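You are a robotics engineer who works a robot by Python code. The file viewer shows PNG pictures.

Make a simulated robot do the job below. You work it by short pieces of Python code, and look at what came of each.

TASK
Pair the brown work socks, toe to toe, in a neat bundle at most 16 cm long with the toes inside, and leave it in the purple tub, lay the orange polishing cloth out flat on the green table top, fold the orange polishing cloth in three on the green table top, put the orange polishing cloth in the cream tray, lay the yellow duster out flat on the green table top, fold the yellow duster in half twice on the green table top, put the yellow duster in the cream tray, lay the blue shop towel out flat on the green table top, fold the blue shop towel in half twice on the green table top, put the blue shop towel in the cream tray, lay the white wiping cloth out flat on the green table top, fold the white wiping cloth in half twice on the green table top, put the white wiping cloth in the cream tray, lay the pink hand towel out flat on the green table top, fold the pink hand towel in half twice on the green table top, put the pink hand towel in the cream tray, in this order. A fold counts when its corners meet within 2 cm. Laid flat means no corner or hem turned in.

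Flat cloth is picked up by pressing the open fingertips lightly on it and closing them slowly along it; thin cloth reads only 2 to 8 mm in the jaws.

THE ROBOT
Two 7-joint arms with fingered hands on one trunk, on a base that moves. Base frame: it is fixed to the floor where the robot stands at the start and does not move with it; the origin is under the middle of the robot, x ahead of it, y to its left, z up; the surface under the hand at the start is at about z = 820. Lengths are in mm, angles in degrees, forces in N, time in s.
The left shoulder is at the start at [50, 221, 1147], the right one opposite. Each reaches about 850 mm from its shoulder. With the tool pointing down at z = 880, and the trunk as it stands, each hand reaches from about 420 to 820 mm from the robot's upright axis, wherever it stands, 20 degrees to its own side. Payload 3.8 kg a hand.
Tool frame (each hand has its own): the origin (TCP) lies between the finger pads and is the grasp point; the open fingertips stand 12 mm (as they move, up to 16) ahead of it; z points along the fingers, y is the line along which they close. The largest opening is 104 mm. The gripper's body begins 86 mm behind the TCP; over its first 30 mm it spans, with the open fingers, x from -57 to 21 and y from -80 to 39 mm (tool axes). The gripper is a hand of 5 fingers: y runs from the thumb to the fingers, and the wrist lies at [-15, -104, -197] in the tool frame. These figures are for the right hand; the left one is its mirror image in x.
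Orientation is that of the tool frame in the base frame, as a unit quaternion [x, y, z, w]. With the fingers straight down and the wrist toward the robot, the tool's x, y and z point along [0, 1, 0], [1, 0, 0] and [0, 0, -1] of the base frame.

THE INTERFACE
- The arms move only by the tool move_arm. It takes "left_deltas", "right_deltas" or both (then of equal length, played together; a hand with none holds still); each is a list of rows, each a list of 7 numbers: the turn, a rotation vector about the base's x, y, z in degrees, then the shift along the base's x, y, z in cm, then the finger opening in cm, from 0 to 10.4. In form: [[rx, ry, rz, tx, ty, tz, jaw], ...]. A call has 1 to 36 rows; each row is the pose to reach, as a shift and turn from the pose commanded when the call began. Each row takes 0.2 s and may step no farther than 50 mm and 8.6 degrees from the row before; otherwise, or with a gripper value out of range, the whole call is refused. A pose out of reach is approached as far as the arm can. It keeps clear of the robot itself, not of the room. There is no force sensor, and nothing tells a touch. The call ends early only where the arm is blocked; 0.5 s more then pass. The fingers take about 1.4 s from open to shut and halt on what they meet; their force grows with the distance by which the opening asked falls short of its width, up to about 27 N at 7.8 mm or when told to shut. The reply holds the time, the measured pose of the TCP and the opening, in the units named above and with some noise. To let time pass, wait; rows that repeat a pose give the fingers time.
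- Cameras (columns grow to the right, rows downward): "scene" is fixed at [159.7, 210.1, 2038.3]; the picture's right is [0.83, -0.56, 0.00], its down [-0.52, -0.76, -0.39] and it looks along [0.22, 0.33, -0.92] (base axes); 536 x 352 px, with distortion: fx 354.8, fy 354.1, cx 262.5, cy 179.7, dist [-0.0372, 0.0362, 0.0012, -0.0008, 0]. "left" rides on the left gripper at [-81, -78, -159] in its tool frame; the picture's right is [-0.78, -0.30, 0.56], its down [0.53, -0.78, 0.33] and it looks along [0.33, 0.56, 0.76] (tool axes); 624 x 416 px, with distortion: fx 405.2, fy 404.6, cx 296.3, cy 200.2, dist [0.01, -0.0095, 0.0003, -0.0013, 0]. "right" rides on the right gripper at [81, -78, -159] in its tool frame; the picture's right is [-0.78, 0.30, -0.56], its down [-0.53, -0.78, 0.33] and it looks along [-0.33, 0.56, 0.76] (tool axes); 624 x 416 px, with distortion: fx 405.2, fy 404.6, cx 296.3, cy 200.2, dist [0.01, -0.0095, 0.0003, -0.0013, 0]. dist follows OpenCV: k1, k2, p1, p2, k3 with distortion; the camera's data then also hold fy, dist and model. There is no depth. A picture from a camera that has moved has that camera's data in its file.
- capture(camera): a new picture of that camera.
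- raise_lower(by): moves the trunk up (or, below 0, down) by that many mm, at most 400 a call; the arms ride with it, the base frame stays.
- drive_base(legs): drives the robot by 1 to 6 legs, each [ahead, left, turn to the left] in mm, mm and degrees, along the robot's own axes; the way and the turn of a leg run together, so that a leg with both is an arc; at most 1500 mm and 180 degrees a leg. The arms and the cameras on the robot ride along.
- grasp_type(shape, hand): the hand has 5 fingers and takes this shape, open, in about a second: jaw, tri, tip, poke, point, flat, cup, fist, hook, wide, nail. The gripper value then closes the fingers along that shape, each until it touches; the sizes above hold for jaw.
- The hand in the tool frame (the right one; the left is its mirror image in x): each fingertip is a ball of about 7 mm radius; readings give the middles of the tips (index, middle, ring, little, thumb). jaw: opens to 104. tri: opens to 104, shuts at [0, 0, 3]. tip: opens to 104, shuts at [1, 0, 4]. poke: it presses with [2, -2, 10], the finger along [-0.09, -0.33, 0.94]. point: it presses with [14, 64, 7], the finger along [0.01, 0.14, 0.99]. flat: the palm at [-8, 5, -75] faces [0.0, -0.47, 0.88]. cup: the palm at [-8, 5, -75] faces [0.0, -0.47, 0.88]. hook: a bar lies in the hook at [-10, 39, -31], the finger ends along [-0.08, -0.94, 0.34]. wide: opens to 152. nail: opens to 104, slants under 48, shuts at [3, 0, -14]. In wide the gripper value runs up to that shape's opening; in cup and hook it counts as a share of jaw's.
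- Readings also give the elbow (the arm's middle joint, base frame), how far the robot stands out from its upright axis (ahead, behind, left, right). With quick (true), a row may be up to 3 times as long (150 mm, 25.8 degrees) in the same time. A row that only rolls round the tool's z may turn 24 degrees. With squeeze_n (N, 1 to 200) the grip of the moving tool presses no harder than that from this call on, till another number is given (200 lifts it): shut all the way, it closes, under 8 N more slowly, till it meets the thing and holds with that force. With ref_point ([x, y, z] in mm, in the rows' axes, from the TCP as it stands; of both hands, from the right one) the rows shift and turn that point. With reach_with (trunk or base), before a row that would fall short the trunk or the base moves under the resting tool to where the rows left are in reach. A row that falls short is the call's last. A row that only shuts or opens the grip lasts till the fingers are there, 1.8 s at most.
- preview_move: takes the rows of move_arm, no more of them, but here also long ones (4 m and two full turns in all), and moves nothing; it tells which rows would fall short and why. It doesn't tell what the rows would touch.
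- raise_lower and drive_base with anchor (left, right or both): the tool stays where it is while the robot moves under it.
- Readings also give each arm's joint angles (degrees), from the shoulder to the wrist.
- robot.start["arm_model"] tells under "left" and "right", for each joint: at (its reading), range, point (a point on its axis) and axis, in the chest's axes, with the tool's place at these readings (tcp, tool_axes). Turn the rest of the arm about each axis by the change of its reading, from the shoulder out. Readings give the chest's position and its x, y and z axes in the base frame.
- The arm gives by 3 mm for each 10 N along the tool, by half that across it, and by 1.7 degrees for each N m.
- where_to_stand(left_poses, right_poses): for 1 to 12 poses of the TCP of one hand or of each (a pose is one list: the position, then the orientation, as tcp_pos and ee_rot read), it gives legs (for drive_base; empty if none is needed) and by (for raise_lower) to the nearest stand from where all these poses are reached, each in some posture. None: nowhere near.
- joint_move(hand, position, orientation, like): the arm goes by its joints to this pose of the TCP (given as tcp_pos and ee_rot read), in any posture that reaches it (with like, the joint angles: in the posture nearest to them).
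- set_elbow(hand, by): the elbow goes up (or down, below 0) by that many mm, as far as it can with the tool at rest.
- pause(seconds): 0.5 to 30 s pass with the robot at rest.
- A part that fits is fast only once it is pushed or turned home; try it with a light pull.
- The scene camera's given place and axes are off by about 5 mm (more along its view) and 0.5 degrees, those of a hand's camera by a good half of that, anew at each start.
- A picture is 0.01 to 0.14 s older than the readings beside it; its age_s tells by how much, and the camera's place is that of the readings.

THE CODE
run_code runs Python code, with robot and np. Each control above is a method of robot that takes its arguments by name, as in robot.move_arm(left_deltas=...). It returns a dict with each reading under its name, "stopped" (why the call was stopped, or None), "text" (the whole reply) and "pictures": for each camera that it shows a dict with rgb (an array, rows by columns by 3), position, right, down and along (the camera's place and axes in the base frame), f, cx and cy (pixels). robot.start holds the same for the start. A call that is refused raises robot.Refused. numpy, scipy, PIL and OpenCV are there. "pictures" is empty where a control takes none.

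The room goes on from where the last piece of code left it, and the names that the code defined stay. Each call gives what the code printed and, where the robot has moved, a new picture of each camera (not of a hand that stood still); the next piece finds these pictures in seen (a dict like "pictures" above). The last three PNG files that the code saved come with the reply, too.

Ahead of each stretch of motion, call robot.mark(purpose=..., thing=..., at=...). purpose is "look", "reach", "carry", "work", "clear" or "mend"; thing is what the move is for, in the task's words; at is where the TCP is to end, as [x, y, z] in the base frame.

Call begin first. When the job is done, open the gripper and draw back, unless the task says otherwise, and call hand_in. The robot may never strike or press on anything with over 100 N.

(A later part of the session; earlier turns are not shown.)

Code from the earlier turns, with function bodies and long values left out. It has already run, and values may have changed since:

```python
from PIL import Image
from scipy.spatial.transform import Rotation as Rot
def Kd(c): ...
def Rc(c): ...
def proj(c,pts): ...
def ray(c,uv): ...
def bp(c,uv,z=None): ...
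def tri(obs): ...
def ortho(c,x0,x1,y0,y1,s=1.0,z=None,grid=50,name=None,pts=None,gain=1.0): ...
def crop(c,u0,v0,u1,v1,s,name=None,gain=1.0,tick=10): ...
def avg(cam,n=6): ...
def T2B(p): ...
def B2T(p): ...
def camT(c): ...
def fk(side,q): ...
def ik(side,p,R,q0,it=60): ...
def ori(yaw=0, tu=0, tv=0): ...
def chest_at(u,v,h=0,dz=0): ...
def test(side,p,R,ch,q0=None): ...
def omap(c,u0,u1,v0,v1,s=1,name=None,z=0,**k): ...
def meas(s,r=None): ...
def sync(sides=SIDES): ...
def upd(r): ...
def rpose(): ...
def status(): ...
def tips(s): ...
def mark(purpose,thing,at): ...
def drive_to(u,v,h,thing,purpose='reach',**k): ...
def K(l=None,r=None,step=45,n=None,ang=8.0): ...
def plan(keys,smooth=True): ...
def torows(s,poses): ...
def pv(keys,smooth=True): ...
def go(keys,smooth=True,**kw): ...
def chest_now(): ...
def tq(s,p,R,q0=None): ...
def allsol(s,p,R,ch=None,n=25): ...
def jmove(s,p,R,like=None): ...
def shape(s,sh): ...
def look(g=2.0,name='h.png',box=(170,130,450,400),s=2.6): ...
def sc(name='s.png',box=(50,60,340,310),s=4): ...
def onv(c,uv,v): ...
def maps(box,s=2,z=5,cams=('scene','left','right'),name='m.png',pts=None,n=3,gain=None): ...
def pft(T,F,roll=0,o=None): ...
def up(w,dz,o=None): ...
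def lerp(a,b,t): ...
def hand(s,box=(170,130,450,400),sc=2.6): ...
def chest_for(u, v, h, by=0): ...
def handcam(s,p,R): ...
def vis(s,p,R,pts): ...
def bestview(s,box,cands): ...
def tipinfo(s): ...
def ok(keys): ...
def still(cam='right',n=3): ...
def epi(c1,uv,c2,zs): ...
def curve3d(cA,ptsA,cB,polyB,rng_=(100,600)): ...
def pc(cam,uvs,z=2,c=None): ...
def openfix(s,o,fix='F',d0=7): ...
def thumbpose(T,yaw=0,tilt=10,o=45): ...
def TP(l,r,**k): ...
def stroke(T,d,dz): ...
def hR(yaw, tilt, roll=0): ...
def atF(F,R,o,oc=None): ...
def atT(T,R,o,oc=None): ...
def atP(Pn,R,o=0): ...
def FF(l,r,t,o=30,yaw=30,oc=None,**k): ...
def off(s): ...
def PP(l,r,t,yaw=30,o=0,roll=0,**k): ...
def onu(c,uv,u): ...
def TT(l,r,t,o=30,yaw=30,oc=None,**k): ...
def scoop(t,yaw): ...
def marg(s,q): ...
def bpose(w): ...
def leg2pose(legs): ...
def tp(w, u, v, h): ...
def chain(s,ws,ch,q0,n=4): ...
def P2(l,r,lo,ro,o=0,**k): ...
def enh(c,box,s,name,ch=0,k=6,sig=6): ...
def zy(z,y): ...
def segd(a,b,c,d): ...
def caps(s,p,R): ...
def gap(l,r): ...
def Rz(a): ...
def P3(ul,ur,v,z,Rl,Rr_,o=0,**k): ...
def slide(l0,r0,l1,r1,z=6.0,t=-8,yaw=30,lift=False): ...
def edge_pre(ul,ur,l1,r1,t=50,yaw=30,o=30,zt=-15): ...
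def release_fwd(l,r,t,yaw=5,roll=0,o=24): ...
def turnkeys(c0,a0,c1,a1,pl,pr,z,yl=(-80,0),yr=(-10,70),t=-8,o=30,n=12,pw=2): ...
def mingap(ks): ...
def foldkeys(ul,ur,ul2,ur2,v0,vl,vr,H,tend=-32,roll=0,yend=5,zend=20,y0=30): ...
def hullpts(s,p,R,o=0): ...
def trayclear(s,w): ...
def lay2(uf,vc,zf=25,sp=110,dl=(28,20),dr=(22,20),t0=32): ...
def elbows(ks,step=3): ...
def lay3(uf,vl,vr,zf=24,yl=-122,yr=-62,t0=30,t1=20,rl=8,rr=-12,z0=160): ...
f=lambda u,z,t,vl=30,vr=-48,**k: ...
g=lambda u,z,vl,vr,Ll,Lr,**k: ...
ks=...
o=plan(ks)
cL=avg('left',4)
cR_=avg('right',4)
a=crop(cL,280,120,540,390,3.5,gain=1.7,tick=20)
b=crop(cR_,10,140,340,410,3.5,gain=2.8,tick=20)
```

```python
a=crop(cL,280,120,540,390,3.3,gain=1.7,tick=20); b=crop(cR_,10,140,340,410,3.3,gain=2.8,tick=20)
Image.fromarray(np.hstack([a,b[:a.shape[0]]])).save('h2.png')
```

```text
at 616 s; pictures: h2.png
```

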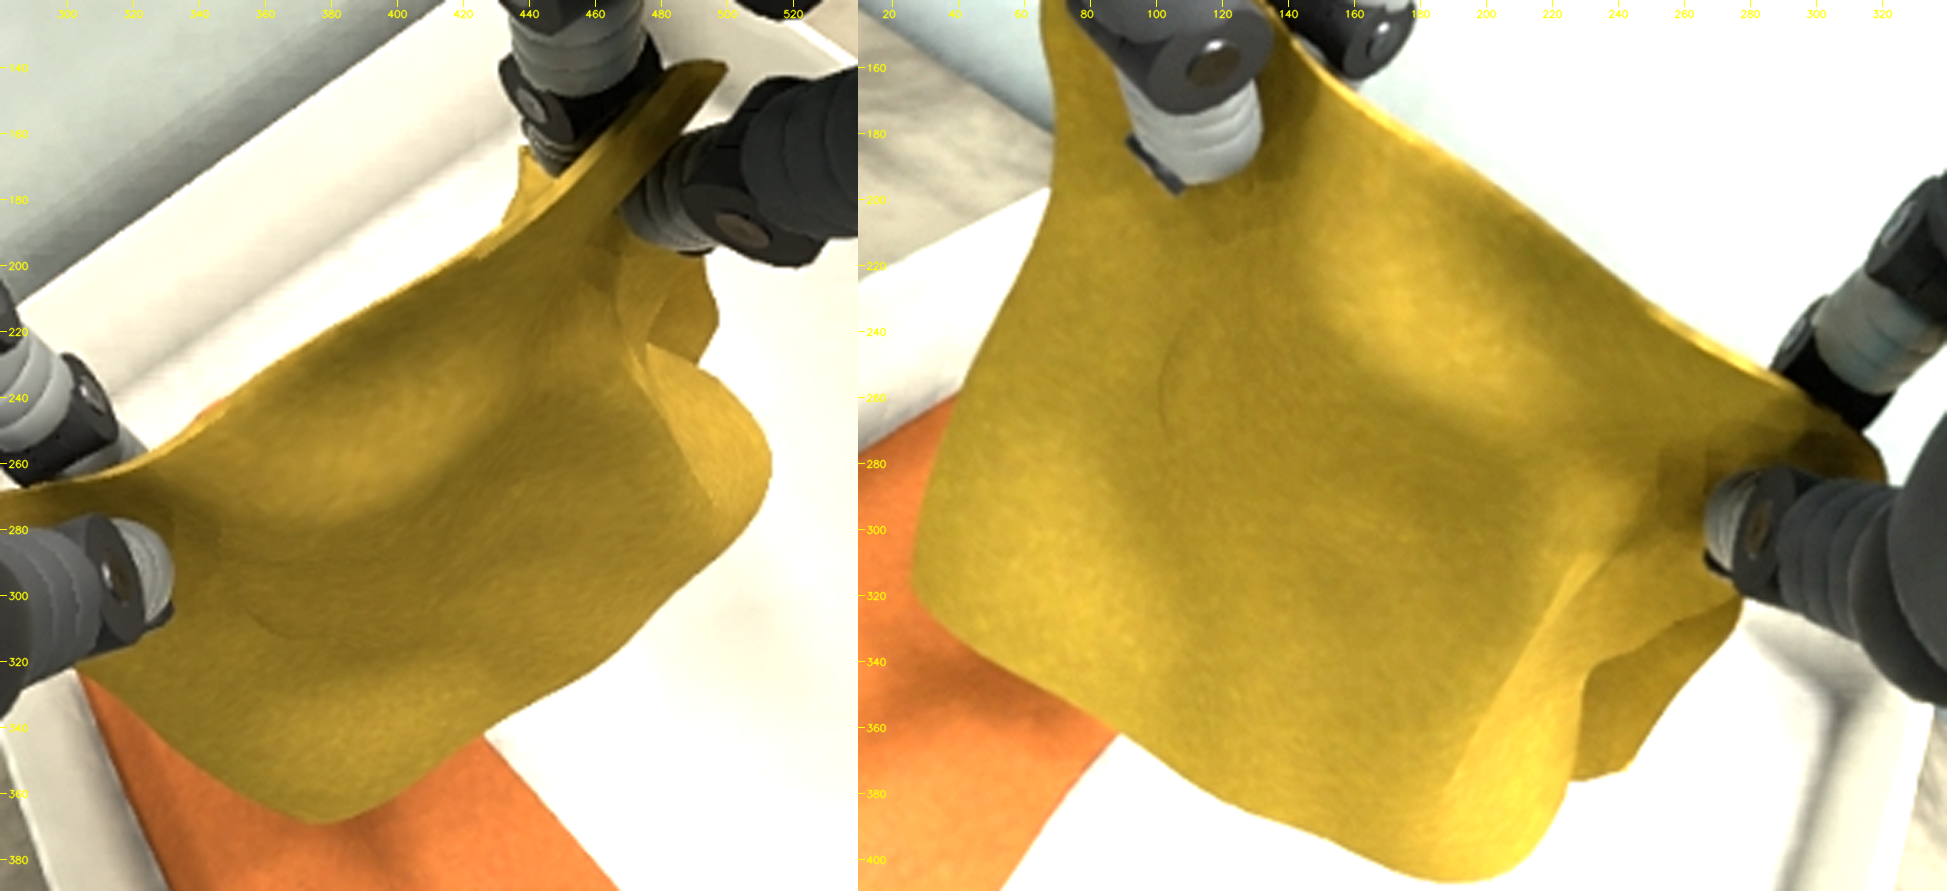

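```python
def Rx(a): return Rot.from_euler('x',a,degrees=True).as_matrix()
def tipped(a,Lp,sp=90,Ll=(-100,10,8),Lr=(-80,28,-9),o=0,**k):
    Lp=np.array(Lp,float)
    return K(l=atP(Lp,Rx(a)@hR(*Ll)),r=atP(Lp+Rx(a)@[0,-sp,0],Rx(a)@hR(*Lr),o),**k)
for Lp in [(1200,60,290),(1170,70,290),(1170,100,290)]:
  for a in (30,45,60,75):
    k=tipped(a,Lp); A=tq('left',*k['left'][:2]); B=tq('right',*k['right'][:2])
    print(Lp,a,A,B)
```

```text
(1200, 60, 290) 30 (array([ 97.,  40., -71.,  83.,  58., -75.,  11.]), np.float64(0.0), np.float64(0.0), array([796., 173., 369.])) (array([ 63.,   8., -58.,  89.,  -4., -57.,  92.]), np.float64(0.0), np.float64(0.0), array([ 920., -441.,  210.]))
(1200, 60, 290) 45 (array([100.,  37., -78.,  85.,  48., -80.,  11.]), np.float64(0.0), np.float64(0.0), array([807., 159., 377.])) (array([ 52.,   4., -52.,  86., -19., -45., 104.]), np.float64(0.0), np.float64(0.0), array([ 885., -428.,  164.]))
(1200, 60, 290) 60 (array([101.,  33., -83.,  87.,  38., -85.,   9.]), np.float64(0.0), np.float64(0.0), array([820., 144., 379.])) (array([ 42.,  -5., -43.,  79., -40., -31., 121.]), np.float64(0.0), np.float64(0.0), array([ 841., -392.,  132.]))
(1200, 60, 290) 75 (array([ 99.,  29., -87.,  87.,  26., -90.,   5.]), np.float64(0.0), np.float64(0.0), array([831., 130., 371.])) (array([ 40., -12., -41.,  67., -77., -24., 165.]), np.float64(0.0), np.float64(0.0), array([ 825., -362.,  133.]))
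(1170, 70, 290) 30 (array([ 97.,  46., -71.,  91.,  59., -76.,  13.]), np.float64(0.0), np.float64(0.0), array([772., 194., 367.])) (array([ 62.,   7., -60.,  93.,  -6., -62.,  93.]), np.float64(0.0), np.float64(0.0), array([ 916., -436.,  203.]))
(1170, 70, 290) 45 (array([100.,  43., -78.,  94.,  49., -81.,  13.]), np.float64(0.0), np.float64(0.0), array([786., 181., 378.])) (array([ 50.,   4., -54.,  91., -22., -49., 106.]), np.float64(0.0), np.float64(0.0), array([ 878., -426.,  157.]))
(1170, 70, 290) 60 (array([102.,  39., -84.,  95.,  39., -87.,  11.]), np.float64(0.0), np.float64(0.0), array([800., 167., 381.])) (array([ 40.,  -5., -47.,  84., -42., -35., 123.]), np.float64(0.0), np.float64(0.0), array([ 832., -394.,  125.]))
(1170, 70, 290) 75 (array([100.,  35., -88.,  96.,  27., -92.,   7.]), np.float64(0.0), np.float64(0.0), array([813., 153., 375.])) (array([ 37., -11., -44.,  72., -75., -28., 161.]), np.float64(0.0), np.float64(0.0), array([ 812., -363.,  124.]))
(1170, 100, 290) 30 (array([ 96.,  49., -69.,  90.,  60., -75.,   9.]), np.float64(0.0), np.float64(0.0), array([762., 202., 363.])) (array([ 65.,   3., -62.,  87.,  -7., -61.,  96.]), np.float64(0.0), np.float64(0.0), array([ 919., -412.,  216.]))
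(1170, 100, 290) 45 (array([ 98.,  46., -76.,  93.,  49., -80.,   9.]), np.float64(0.0), np.float64(0.0), array([774., 192., 371.])) (array([ 54.,  -0., -57.,  84., -23., -49., 109.]), np.float64(0.0), np.float64(0.0), array([ 884., -402.,  170.]))
(1170, 100, 290) 60 (array([ 99.,  42., -81.,  95.,  38., -85.,   7.]), np.float64(0.0), np.float64(0.0), array([787., 180., 373.])) (array([ 44.,  -8., -50.,  77., -46., -36., 129.]), np.float64(0.0), np.float64(0.0), array([ 841., -374.,  140.]))
(1170, 100, 290) 75 (array([ 98.,  39., -85.,  97.,  26., -90.,   4.]), np.float64(0.0), np.float64(0.0), array([800., 168., 366.])) (array([ 43., -14., -50.,  64., -76., -33., 168.]), np.float64(0.0), np.float64(0.0), array([ 831., -347.,  145.]))
at 616 s; pictures: none, as the robot has not moved
```

```python
ks=[tipped(28,(1195,72,275),ang=7.5),tipped(58,(1180,85,320),ang=7.5)]
print(mingap(ks),elbows(ks)); assert ok(ks)
mark('mend','yellow duster',ks[-1]['right'][0]); go(ks); robot.pause(seconds=0.7)
cS=avg('scene',6); cL=avg('left',3); cR_=avg('right',3)
a=crop(cL,200,90,624,416,2.2,gain=1.7,tick=20); b=crop(cR_,0,90,400,416,2.2,gain=2.3,tick=20)
Image.fromarray(np.hstack([a,b])).save('h.png'); crop(cS,380,70,480,160,10,'s.png',gain=1.4); status()
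```

```text
((14, 'cam', 'cam'), 2) {'left': [316, 358, 391, 400], 'right': [256, 214, 162, 150]}
t 618.3 robot uvh [ 591.2 -260.3  -79.6] chest [ 589. -259.  360.] pitch 6.4 out [673.0, 369.0, 454.0, 357.0]
left [1179.4   83.4  323. ] err [-0.1  0.9  0.8] 0.5 open 0.0 tip q [100.  38. -77.  91.  40. -87.   4.] elb [801. 169. 381.]
right [1180.1   34.5  246.1] err [1.6 0.1 1.5] 0.3 open 0.1 tip q [ 51.  -2. -54.  82. -33. -41. 124.] elb [ 874. -397.  158.]
at 619 s; pictures: scene, right, left, h.png, s.png
```

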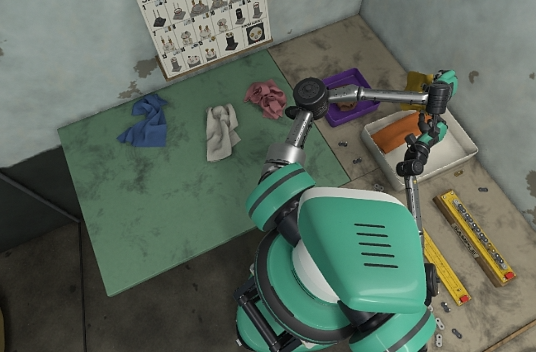

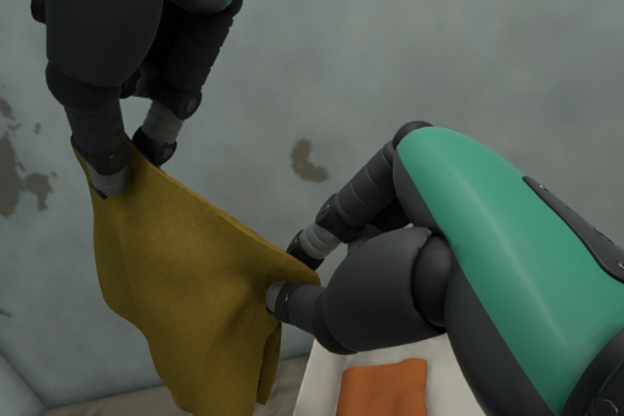

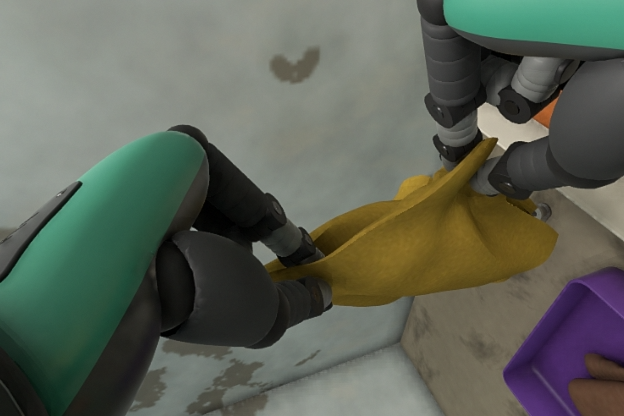

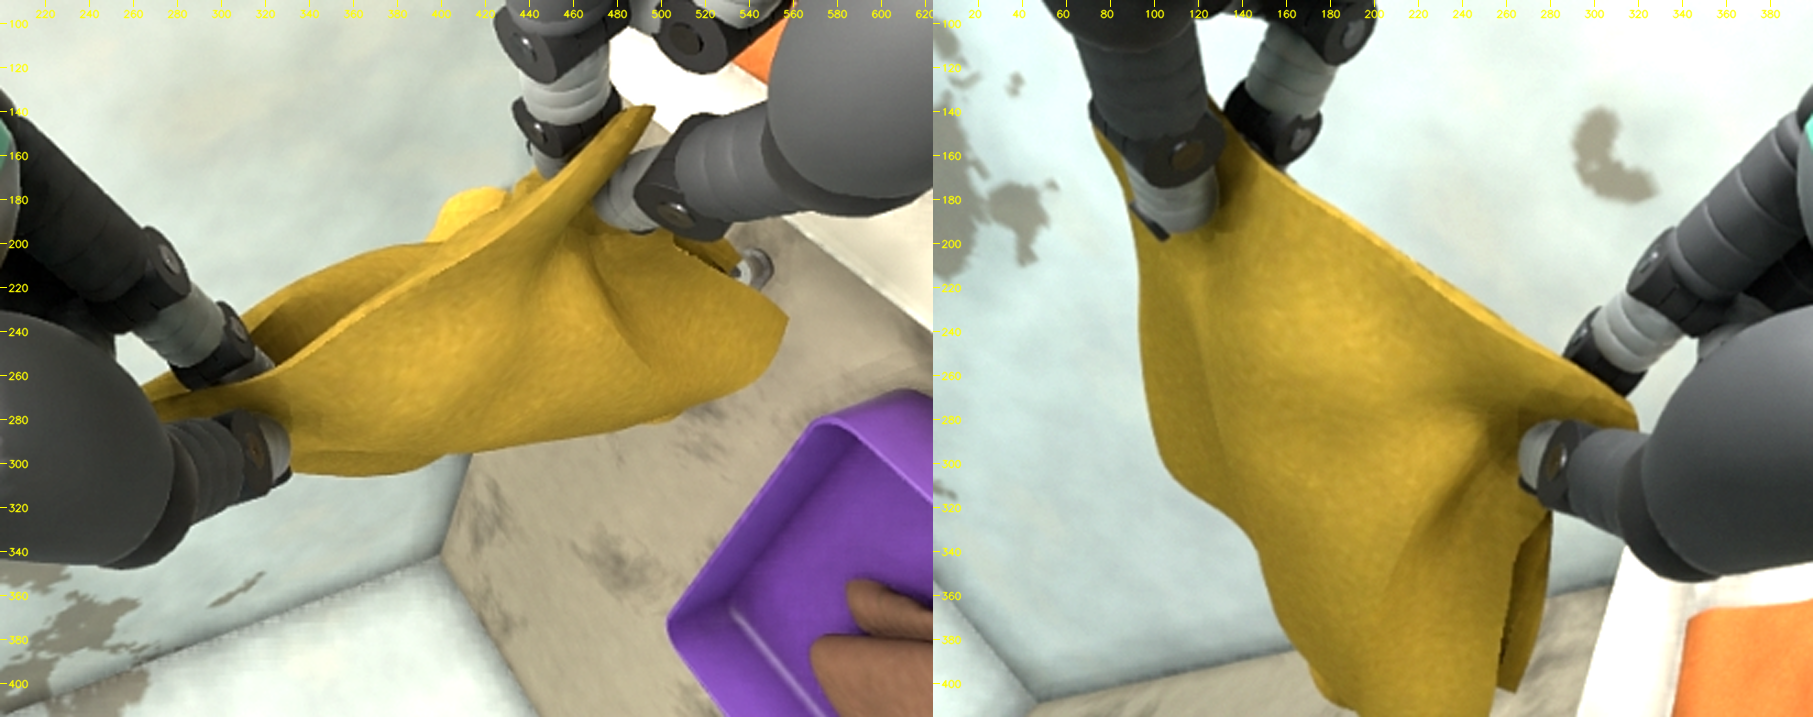

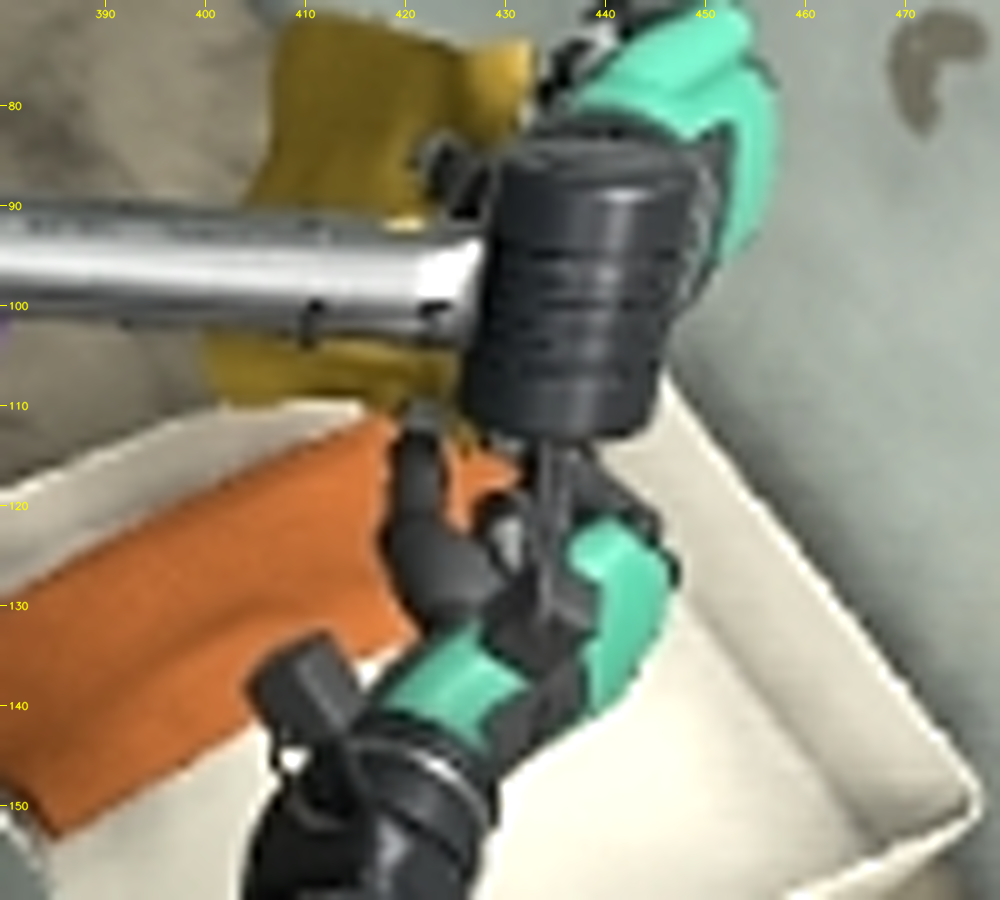

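```python
for Ll,Lr in [((-100,10,8),(-80,28,-9)),((-97,5,5),(-82,32,0)),((-95,4,5),(-84,34,0)),((-95,34,5),(-84,6,0)),((-95,36,8),(-82,10,0)),((-98,32,8),(-80,10,0))]:
    k=tipped(0,(1225,55,200),92,Ll,Lr); print(Ll,Lr,gap(k['left'],k['right'])[:2],tq('left',*k['left'][:2])[:2],tq('right',*k['right'][:2])[:2])
```

```text
(-100, 10, 8) (-80, 28, -9) [(15, 'cam', 'cam'), (27, 'cam', 'stalk')] (array([ 79.,  41., -57.,  73.,  74., -58.,   7.]), np.float64(0.0)) (array([ 76.,   6., -69.,  76.,  10., -67.,  72.]), np.float64(0.0))
(-97, 5, 5) (-82, 32, 0) [(37, 'cam', 'wrist'), (38, 'cam', 'palm')] (array([ 82.,  39., -61.,  71.,  69., -63.,  12.]), np.float64(0.0)) (array([ 77.,  -0., -72.,  72.,   1., -75.,  72.]), np.float64(0.0))
(-95, 4, 5) (-84, 34, 0) [(39, 'cam', 'palm'), (39, 'cam', 'wrist')] (array([ 83.,  38., -61.,  71.,  68., -64.,  14.]), np.float64(0.0)) (array([ 76.,  -2., -72.,  71.,  -3., -76.,  74.]), np.float64(0.0))
(-95, 34, 5) (-84, 6, 0) [(29, 'wrist', 'cam'), (30, 'palm', 'cam')] (array([ 67.,  54., -60.,  94.,  44., -30.,  36.]), np.float64(0.0)) (array([ 93.,  -9., -76.,  46.,  41., -75.,  60.]), np.float64(0.0))
(-95, 36, 8) (-82, 10, 0) [(29, 'cam', 'cam'), (35, 'wrist', 'cam')] (array([ 66.,  55., -60.,  93.,  47., -25.,  34.]), np.float64(0.0)) (array([ 91.,  -6., -76.,  53.,  36., -75.,  62.]), np.float64(0.0))
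(-98, 32, 8) (-80, 10, 0) [(14, 'cam', 'cam'), (26, 'stalk', 'cam')] (array([ 69.,  53., -60.,  90.,  62., -28.,  20.]), np.float64(0.0)) (array([ 91.,  -5., -76.,  54.,  37., -73.,  60.]), np.float64(0.0))
at 619 s; pictures: none, as the robot has not moved
```

```python
ks=[tipped(28,(1205,70,270),91,(-98,9,6),(-82,29,-4),ang=7.5),tipped(0,(1245,55,200),92,(-97,8,4),(-83,31,1),ang=7,step=25)]
print(mingap(ks),elbows(ks)); assert ok(ks) and mingap(ks)[0][0]>8
mark('mend','yellow duster',ks[-1]['right'][0]); go(ks); robot.pause(seconds=0.5)
cS=avg('scene',6); cL=avg('left',3); cR_=avg('right',3)
a=crop(cL,200,90,624,416,2.2,gain=1.7,tick=20); b=crop(cR_,0,90,400,416,2.2,gain=2.3,tick=20)
Image.fromarray(np.hstack([a,b])).save('h.png'); crop(cS,390,80,490,170,10,'s.png',gain=1.4); status()
```

```text
((14, 'cam', 'cam'), 0) {'left': [388, 373, 348, 316, 312], 'right': [162, 203, 247, 286, 289]}
t 621.7 robot uvh [ 591.2 -260.3  -79.6] chest [ 589. -259.  361.] pitch 6.3 out [740.0, 369.0, 451.0, 357.0]
left [1244.3   55.3  205.9] err [-0.2 -0.   2.5] 0.4 open 0.0 tip q [ 83.  37. -62.  68.  68. -59.  11.] elb [806. 161. 313.]
right [1244.3  -37.4  203.6] err [ 1.  -0.3  0.7] 0.3 open 0.1 tip q [ 79.  -3. -71.  64.   2. -72.  71.] elb [ 934. -375.  276.]
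at 622 s; pictures: scene, right, left, h.png, s.png
```

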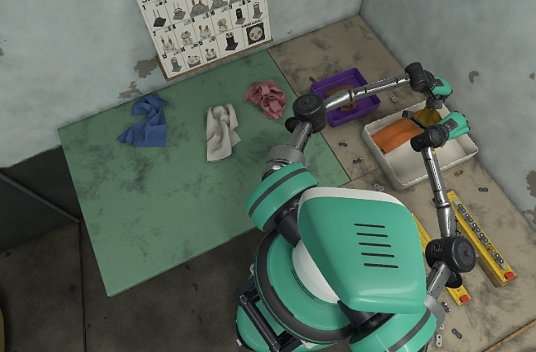

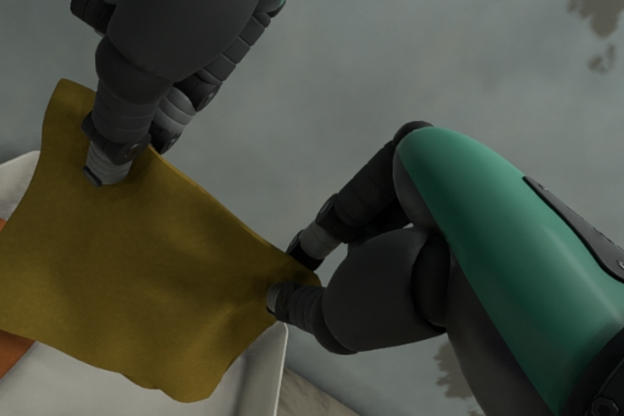

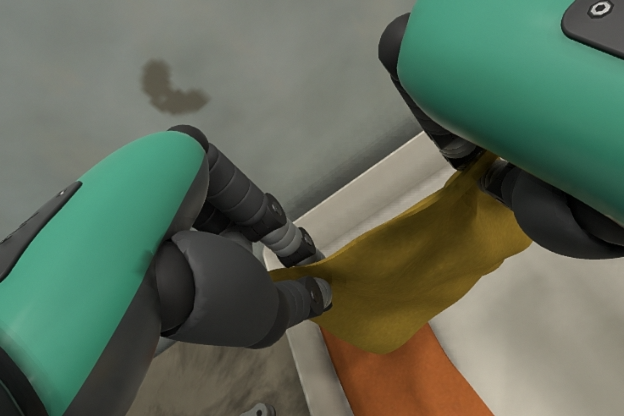

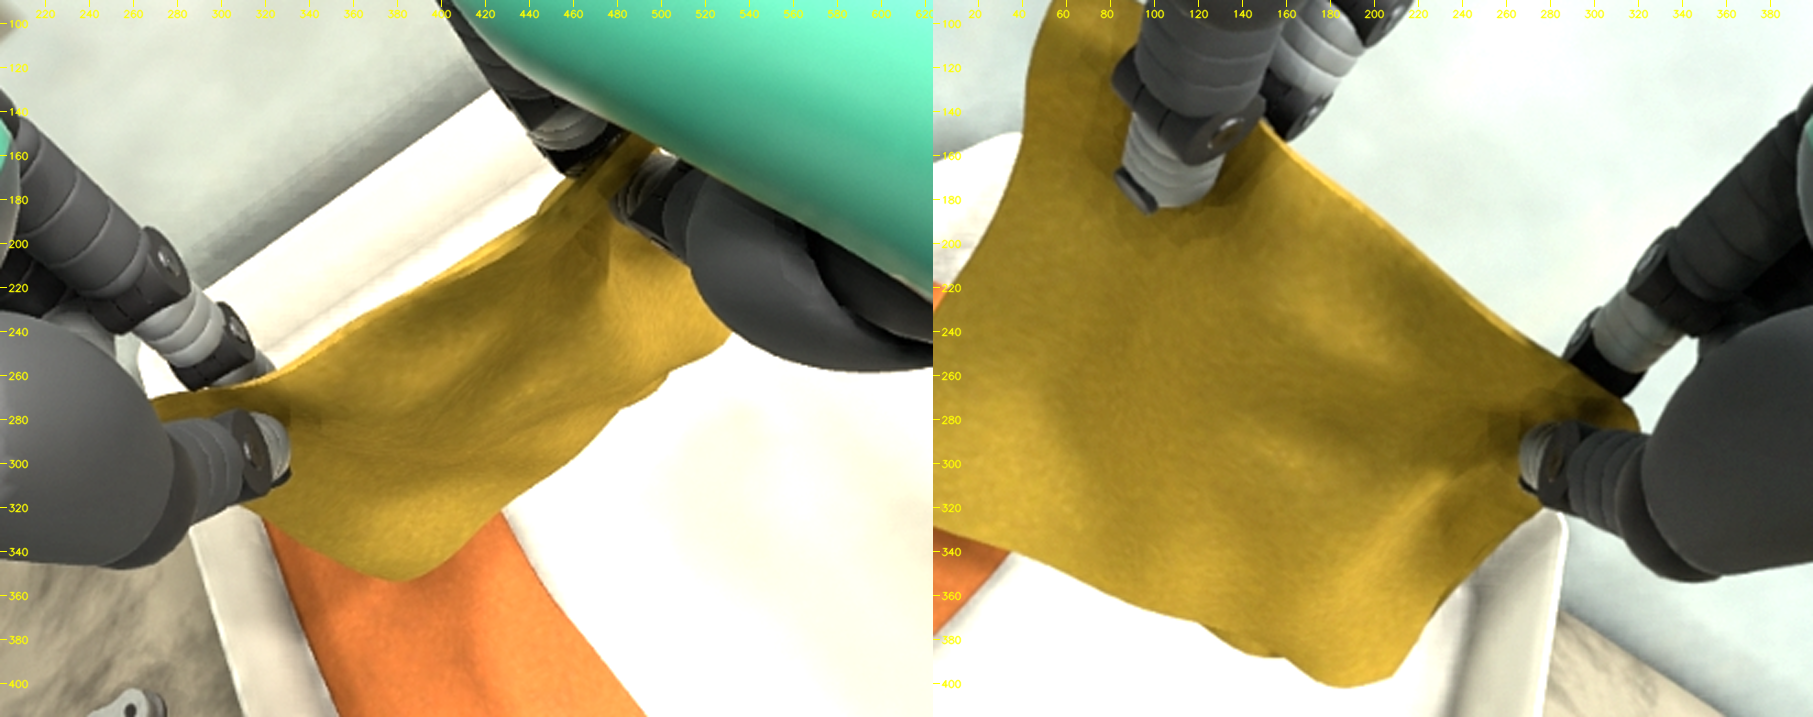

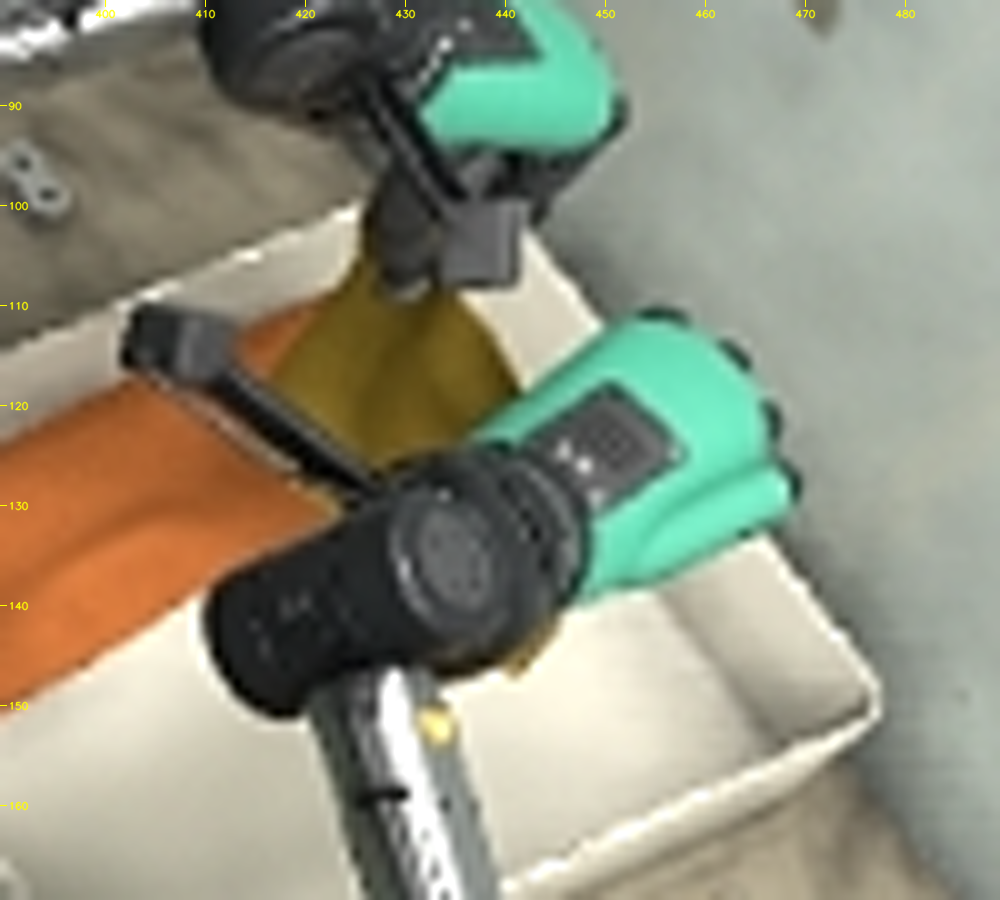

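```python
print(epi(cL,(380,351),cS,np.arange(50,120,10)))
print(np.c_[epi(cR_,(208,397),cS,np.arange(50,120,10)),epi(cR_,(208,397),cL,np.arange(50,120,10))[:,3:]])
print(epi(cR_,(0,328),cL,np.arange(50,120,10)))
print(epi(cR_,(120,372),cL,np.arange(50,120,10)))
print(epi(cR_,(62,80),cL,np.arange(190,240,10)))
```

```text
[[1255.    79.    50.   414.5  125.9]
 [1251.    77.    60.   415.1  125.4]
 [1247.    74.    70.   415.8  125. ]
 [1244.    71.    80.   416.4  124.5]
 [1240.    68.    90.   417.   124. ]
 [1236.    66.   100.   417.7  123.5]
 [1232.    63.   110.   418.4  123. ]]
[[1293.   -79.    50.   447.7  154.8  529.4  197.5]
 [1285.   -74.    60.   446.5  153.5  530.2  201.9]
 [1276.   -70.    70.   445.3  152.1  531.1  206.6]
 [1268.   -66.    80.   444.1  150.8  532.   211.8]
 [1260.   -61.    90.   442.8  149.5  533.1  217.4]
 [1251.   -57.   100.   441.5  148.1  534.2  223.6]
 [1243.   -53.   110.   440.2  146.7  535.4  230.4]]
[[1262.    61.    50.   394.8  331. ]
 [1255.    60.    60.   395.8  335.1]
 [1248.    59.    70.   396.9  339.5]
 [1241.    58.    80.   398.1  344.3]
 [1234.    56.    90.   399.4  349.5]
 [1227.    55.   100.   400.8  355.2]
 [1220.    54.   110.   402.3  361.5]]
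[[1275.   -13.    50.   467.7  263.9]
 [1268.   -11.    60.   468.6  268.2]
 [1260.    -9.    70.   469.6  272.8]
 [1253.    -8.    80.   470.6  277.8]
 [1245.    -6.    90.   471.8  283.3]
 [1238.    -4.   100.   473.   289.3]
 [1230.    -3.   110.   474.4  295.8]]
[[1294.   108.   190.   220.1  269.3]
 [1275.   101.   200.   224.   282. ]
 [1256.    94.   210.   228.8  297.4]
 [1237.    86.   220.   234.7  316.4]
 [1218.    79.   230.   242.1  340.6]]
at 622 s; pictures: none, as the robot has not moved
```

```python
ks=[g(1283,165,52,-40,(-97,11,4),(-83,33,1),step=18),g(1283,122,52,-40,(-97,11,4),(-83,33,1),step=14),g(1258,100,52,-40,(-97,10,4),(-83,32,1),step=14),g(1215,68,52,-40,(-99,7,4),(-82,28,1),step=15),g(1185,40,52,-40,(-102,5,5),(-80,23,0),step=12),g(1172,25,52,-40,(-104,5,6),(-79,21,0),step=9)]
o=plan(ks); print(len(o['left']),mingap(ks),elbows(ks),[(trayclear('left',a)[0],trayclear('right',b)[0]) for a,b in zip(o['left'],o['right'])][-9:],ok(ks))
```

```text
21 ((7, 'cam', 'cam'), 20) {'left': [305, 289, 273, 257, 244, 233, 226, 220], 'right': [283, 273, 259, 240, 220, 205, 195, 191]} [(60, 48), (55, 41), (51, 34), (48, 28), (45, 23), (44, 19), (44, 16), (44, 14), (44, 14)] True
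at 622 s; pictures: scene
```

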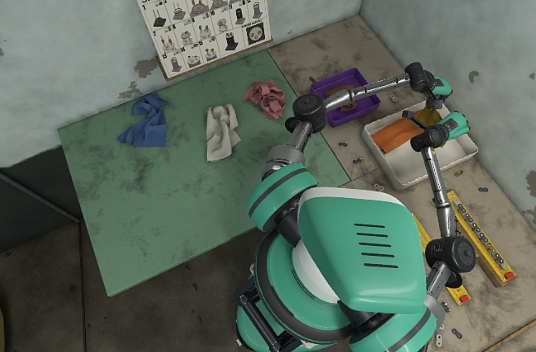

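```python
ks=[g(1283,165,52,-40,(-97,11,4),(-83,33,1),step=18),g(1283,122,52,-40,(-97,11,4),(-83,33,1),step=14),g(1258,100,52,-40,(-97,10,4),(-83,32,1),step=14),g(1215,68,52,-40,(-99,6,4),(-82,28,1),step=15),g(1185,40,52,-40,(-103,3,5),(-80,23,0),step=12),g(1172,26,52,-40,(-106,2,6),(-78,21,0),step=9)]
print(mingap(ks)); assert ok(ks) and mingap(ks)[0][0]>10
mark('mend','yellow duster',(1172,-40,26)); go(ks); look(g=1.4,box=(40,40,580,400),s=1.6); sc('s.png',(370,90,470,180),10); tipinfo('right'); tipinfo('left')
```

```text
((16, 'cam', 'cam'), 20)
right open 0.1 err [ 1.1 -1.7  0.8] tool [[1.9, 2.8, 4.0], [0.2, -11.3, 3.7]] F,T [[1175.5, -39.2, 27.3], [1162.8, -43.6, 22.5]]
left open 0.0 err [-1.5  0.1  1. ] tool [[-3.9, 5.7, 5.0], [0.4, -9.2, 3.6]] F,T [[1175.0, 46.6, 26.1], [1161.8, 55.0, 26.4]]
at 627 s; pictures: scene, right, left, h.png, s.png
```

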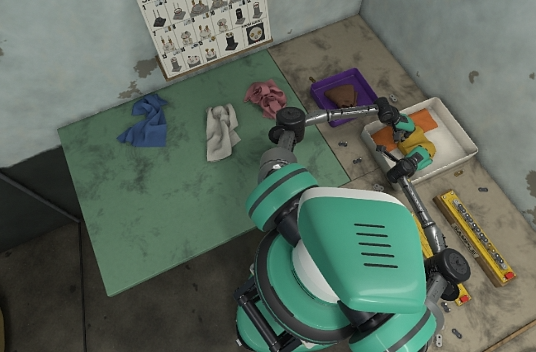

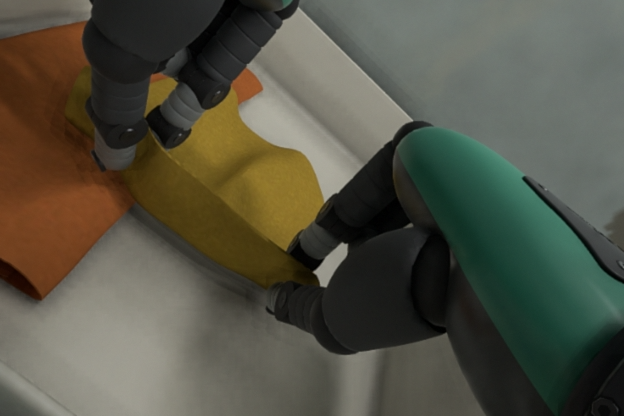

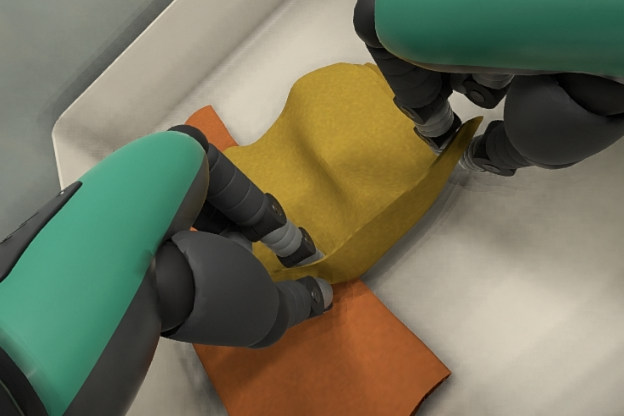

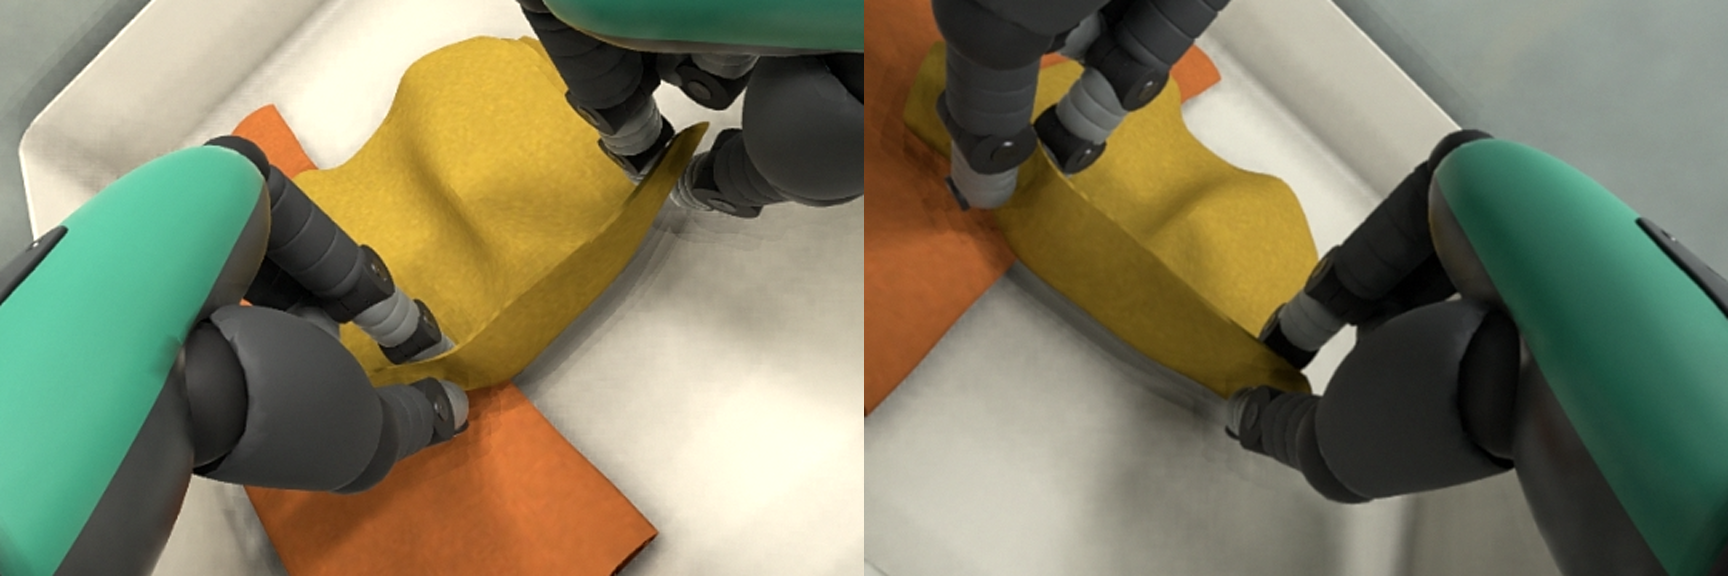

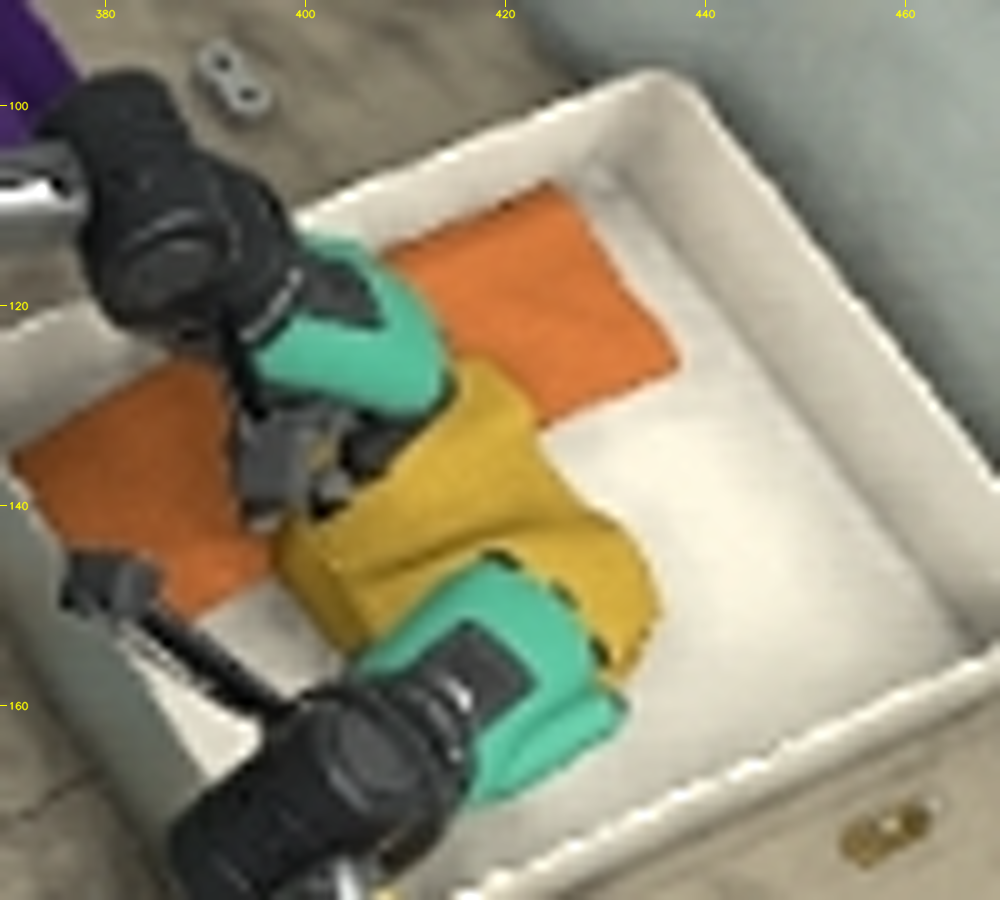

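```python
Rl0,Rr0=hR(-106,2,6),hR(-78,21,0)
Fl=np.array([1172,52,26.])+Rl0[:,1]*7; Fr=np.array([1172,-40,26.])+Rr0[:,1]*7
ks=[K(l=atF(Fl,Rl0,20),r=atF(Fr,Rr0,20),n=3),
    K(l=atF(Fl+[-24,4,6],hR(-110,0,6),22),r=atF(Fr+[-24,0,8],hR(-76,15,0),22),n=3),
    K(l=atF(Fl+[-34,10,30],hR(-112,3,6),24),r=atF(Fr+[-34,-4,32],hR(-72,15,0),24),n=2),
    K(l=atF((1150,115,135),hR(-118,14,6),30),r=atF((1150,-100,135),hR(-62,16,0),30),step=30)]
o=plan(ks); print(len(o['left']),mingap(ks),elbows(ks),[(trayclear('left',a)[0],trayclear('right',b)[0]) for a,b in zip(o['left'],o['right'])],ok(ks))
pts=np.array([[1290,-70,10],[1290,80,10],[1150,-65,10],[1150,90,10],[1220,10,10.]])
print(vis('left',*o['left'][-1][:2],pts),vis('right',*o['right'][-1][:2],pts))
```

```text
12 ((7, 'cam', 'cam'), 5) {'left': [241, 237, 240, 246, 247], 'right': [203, 193, 196, 212, 232]} [(45, 13), (44, 13), (41, 10), (35, 10), (27, 7), (22, 2), (20, 2), (22, 13), (27, 19), (37, 26), (41, 26), (48, 46)] True
[ True False  True  True  True] [ True  True  True  True  True]
at 627 s; pictures: scene
```

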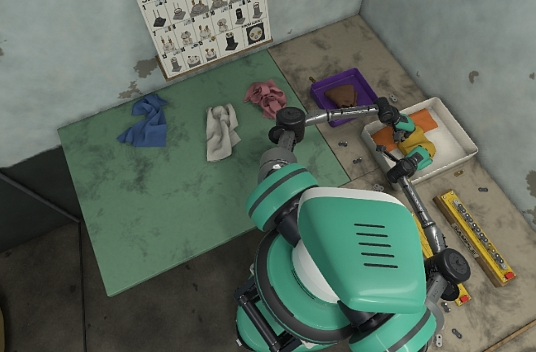

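```python
ks=[K(l=atF(Fl,Rl0,20),r=atF(Fr,Rr0,20),n=3),
    K(l=atF(Fl+[-22,6,7],hR(-112,0,8),20),r=atF(Fr+[-19,2,12],hR(-76,14,0),20),n=3),
    K(l=atF(Fl+[-32,14,32],hR(-115,2,8),22),r=atF(Fr+[-29,-2,36],hR(-72,14,0),22),n=2),
    K(l=atF((1150,115,135),hR(-118,14,6),30),r=atF((1150,-100,135),hR(-62,16,0),30),step=30)]
o=plan(ks); print(len(o['left']),mingap(ks),[(trayclear('left',a)[0],trayclear('right',b)[0]) for a,b in zip(o['left'],o['right'])])
assert ok(ks)
mark('clear','yellow duster',(1150,-100,135)); go(ks)
cs=maps((1080,1360,-120,150),s=2.2,z=10,n=4); look(g=1.4,box=(0,0,624,416),s=1.5)
```

```text
12 ((6, 'cam', 'cam'), 5) [(45, 13), (44, 12), (41, 10), (36, 12), (31, 13), (27, 11), (26, 12), (28, 21), (32, 27), (41, 29), (40, 28), (48, 46)]
at 630 s; pictures: scene, right, left, m.png, h.png
```

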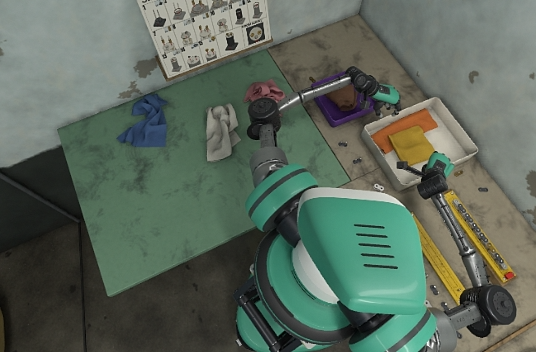

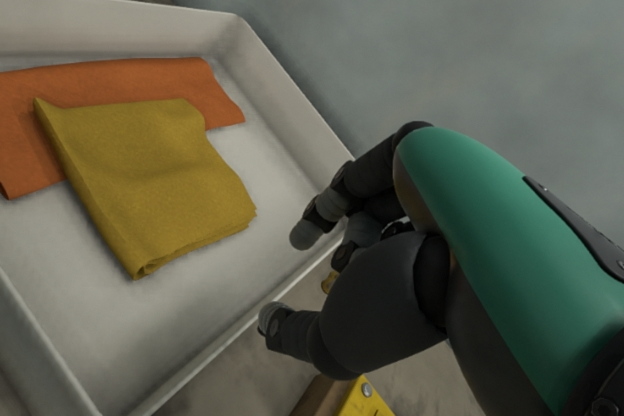

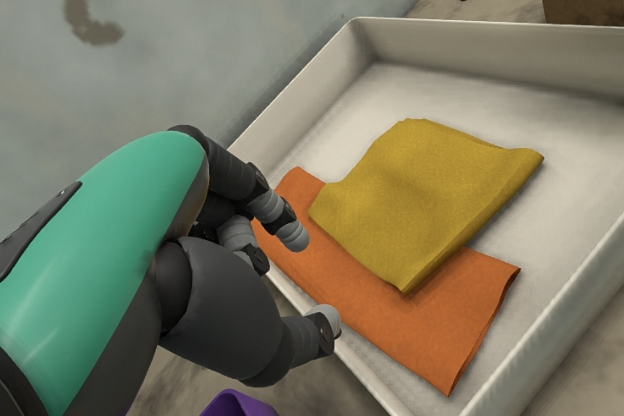

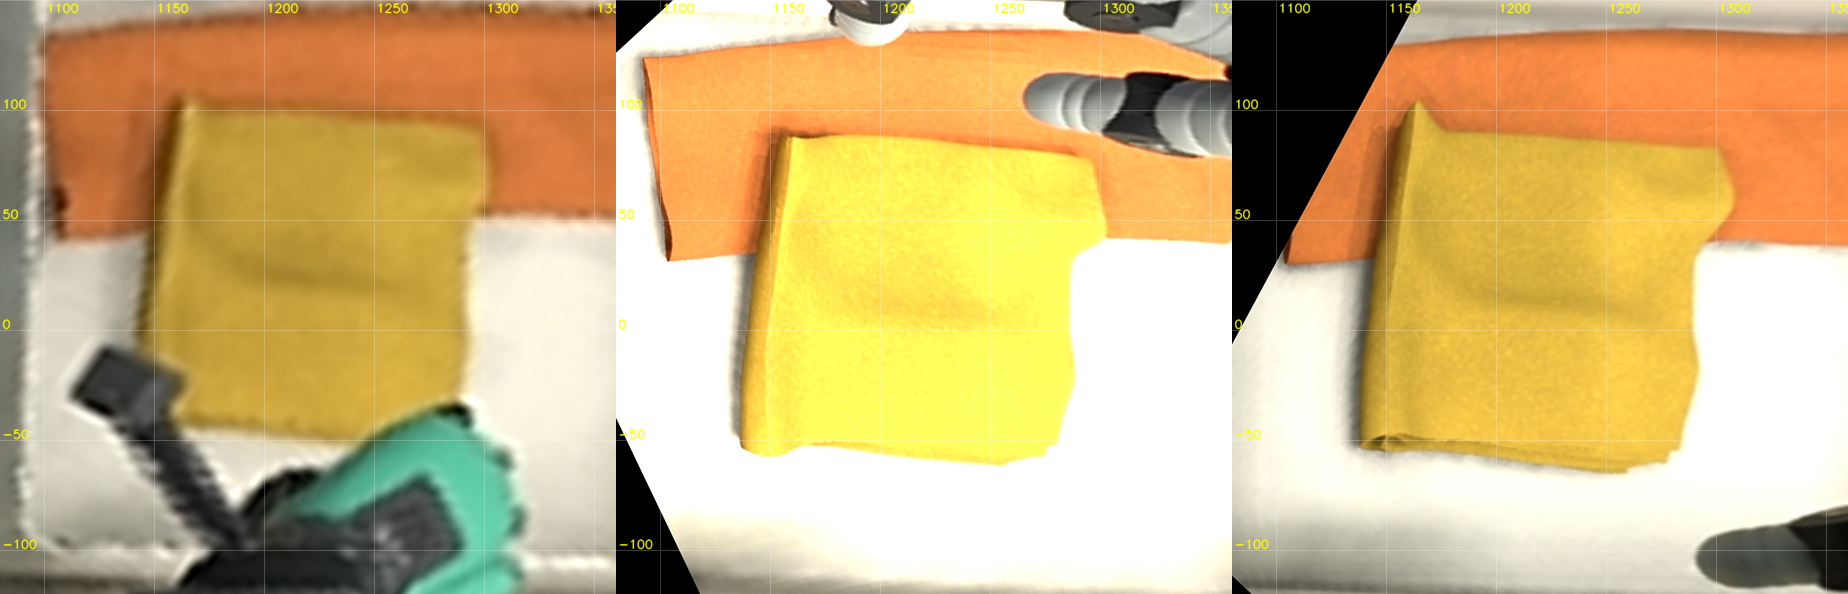

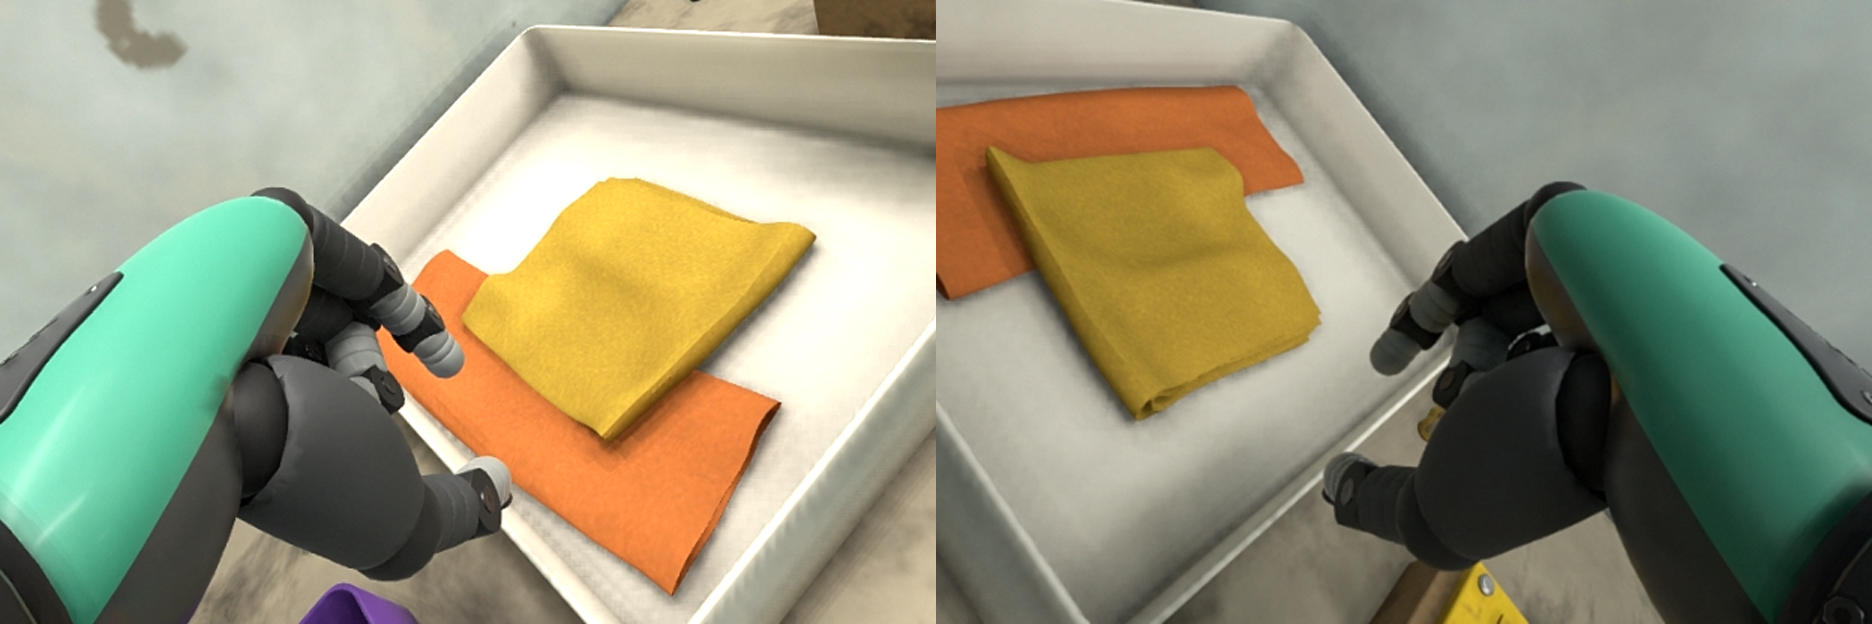

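```python
cL=avg('left',10); cR_=avg('right',10)
a=crop(cL,380,100,460,160,11,gain=1.35,tick=10); b=crop(cR_,200,190,280,250,11,gain=2.3,tick=10)
c=crop(cL,290,160,370,240,8,gain=1.35,tick=10); d_=crop(cR_,120,220,230,290,8,gain=2.3,tick=10)
Image.fromarray(np.hstack([a,b])).save('h.png'); Image.fromarray(np.hstack([c[:560],d_])).save('h2.png')
```

```text
at 630 s; pictures: h.png, h2.png
```

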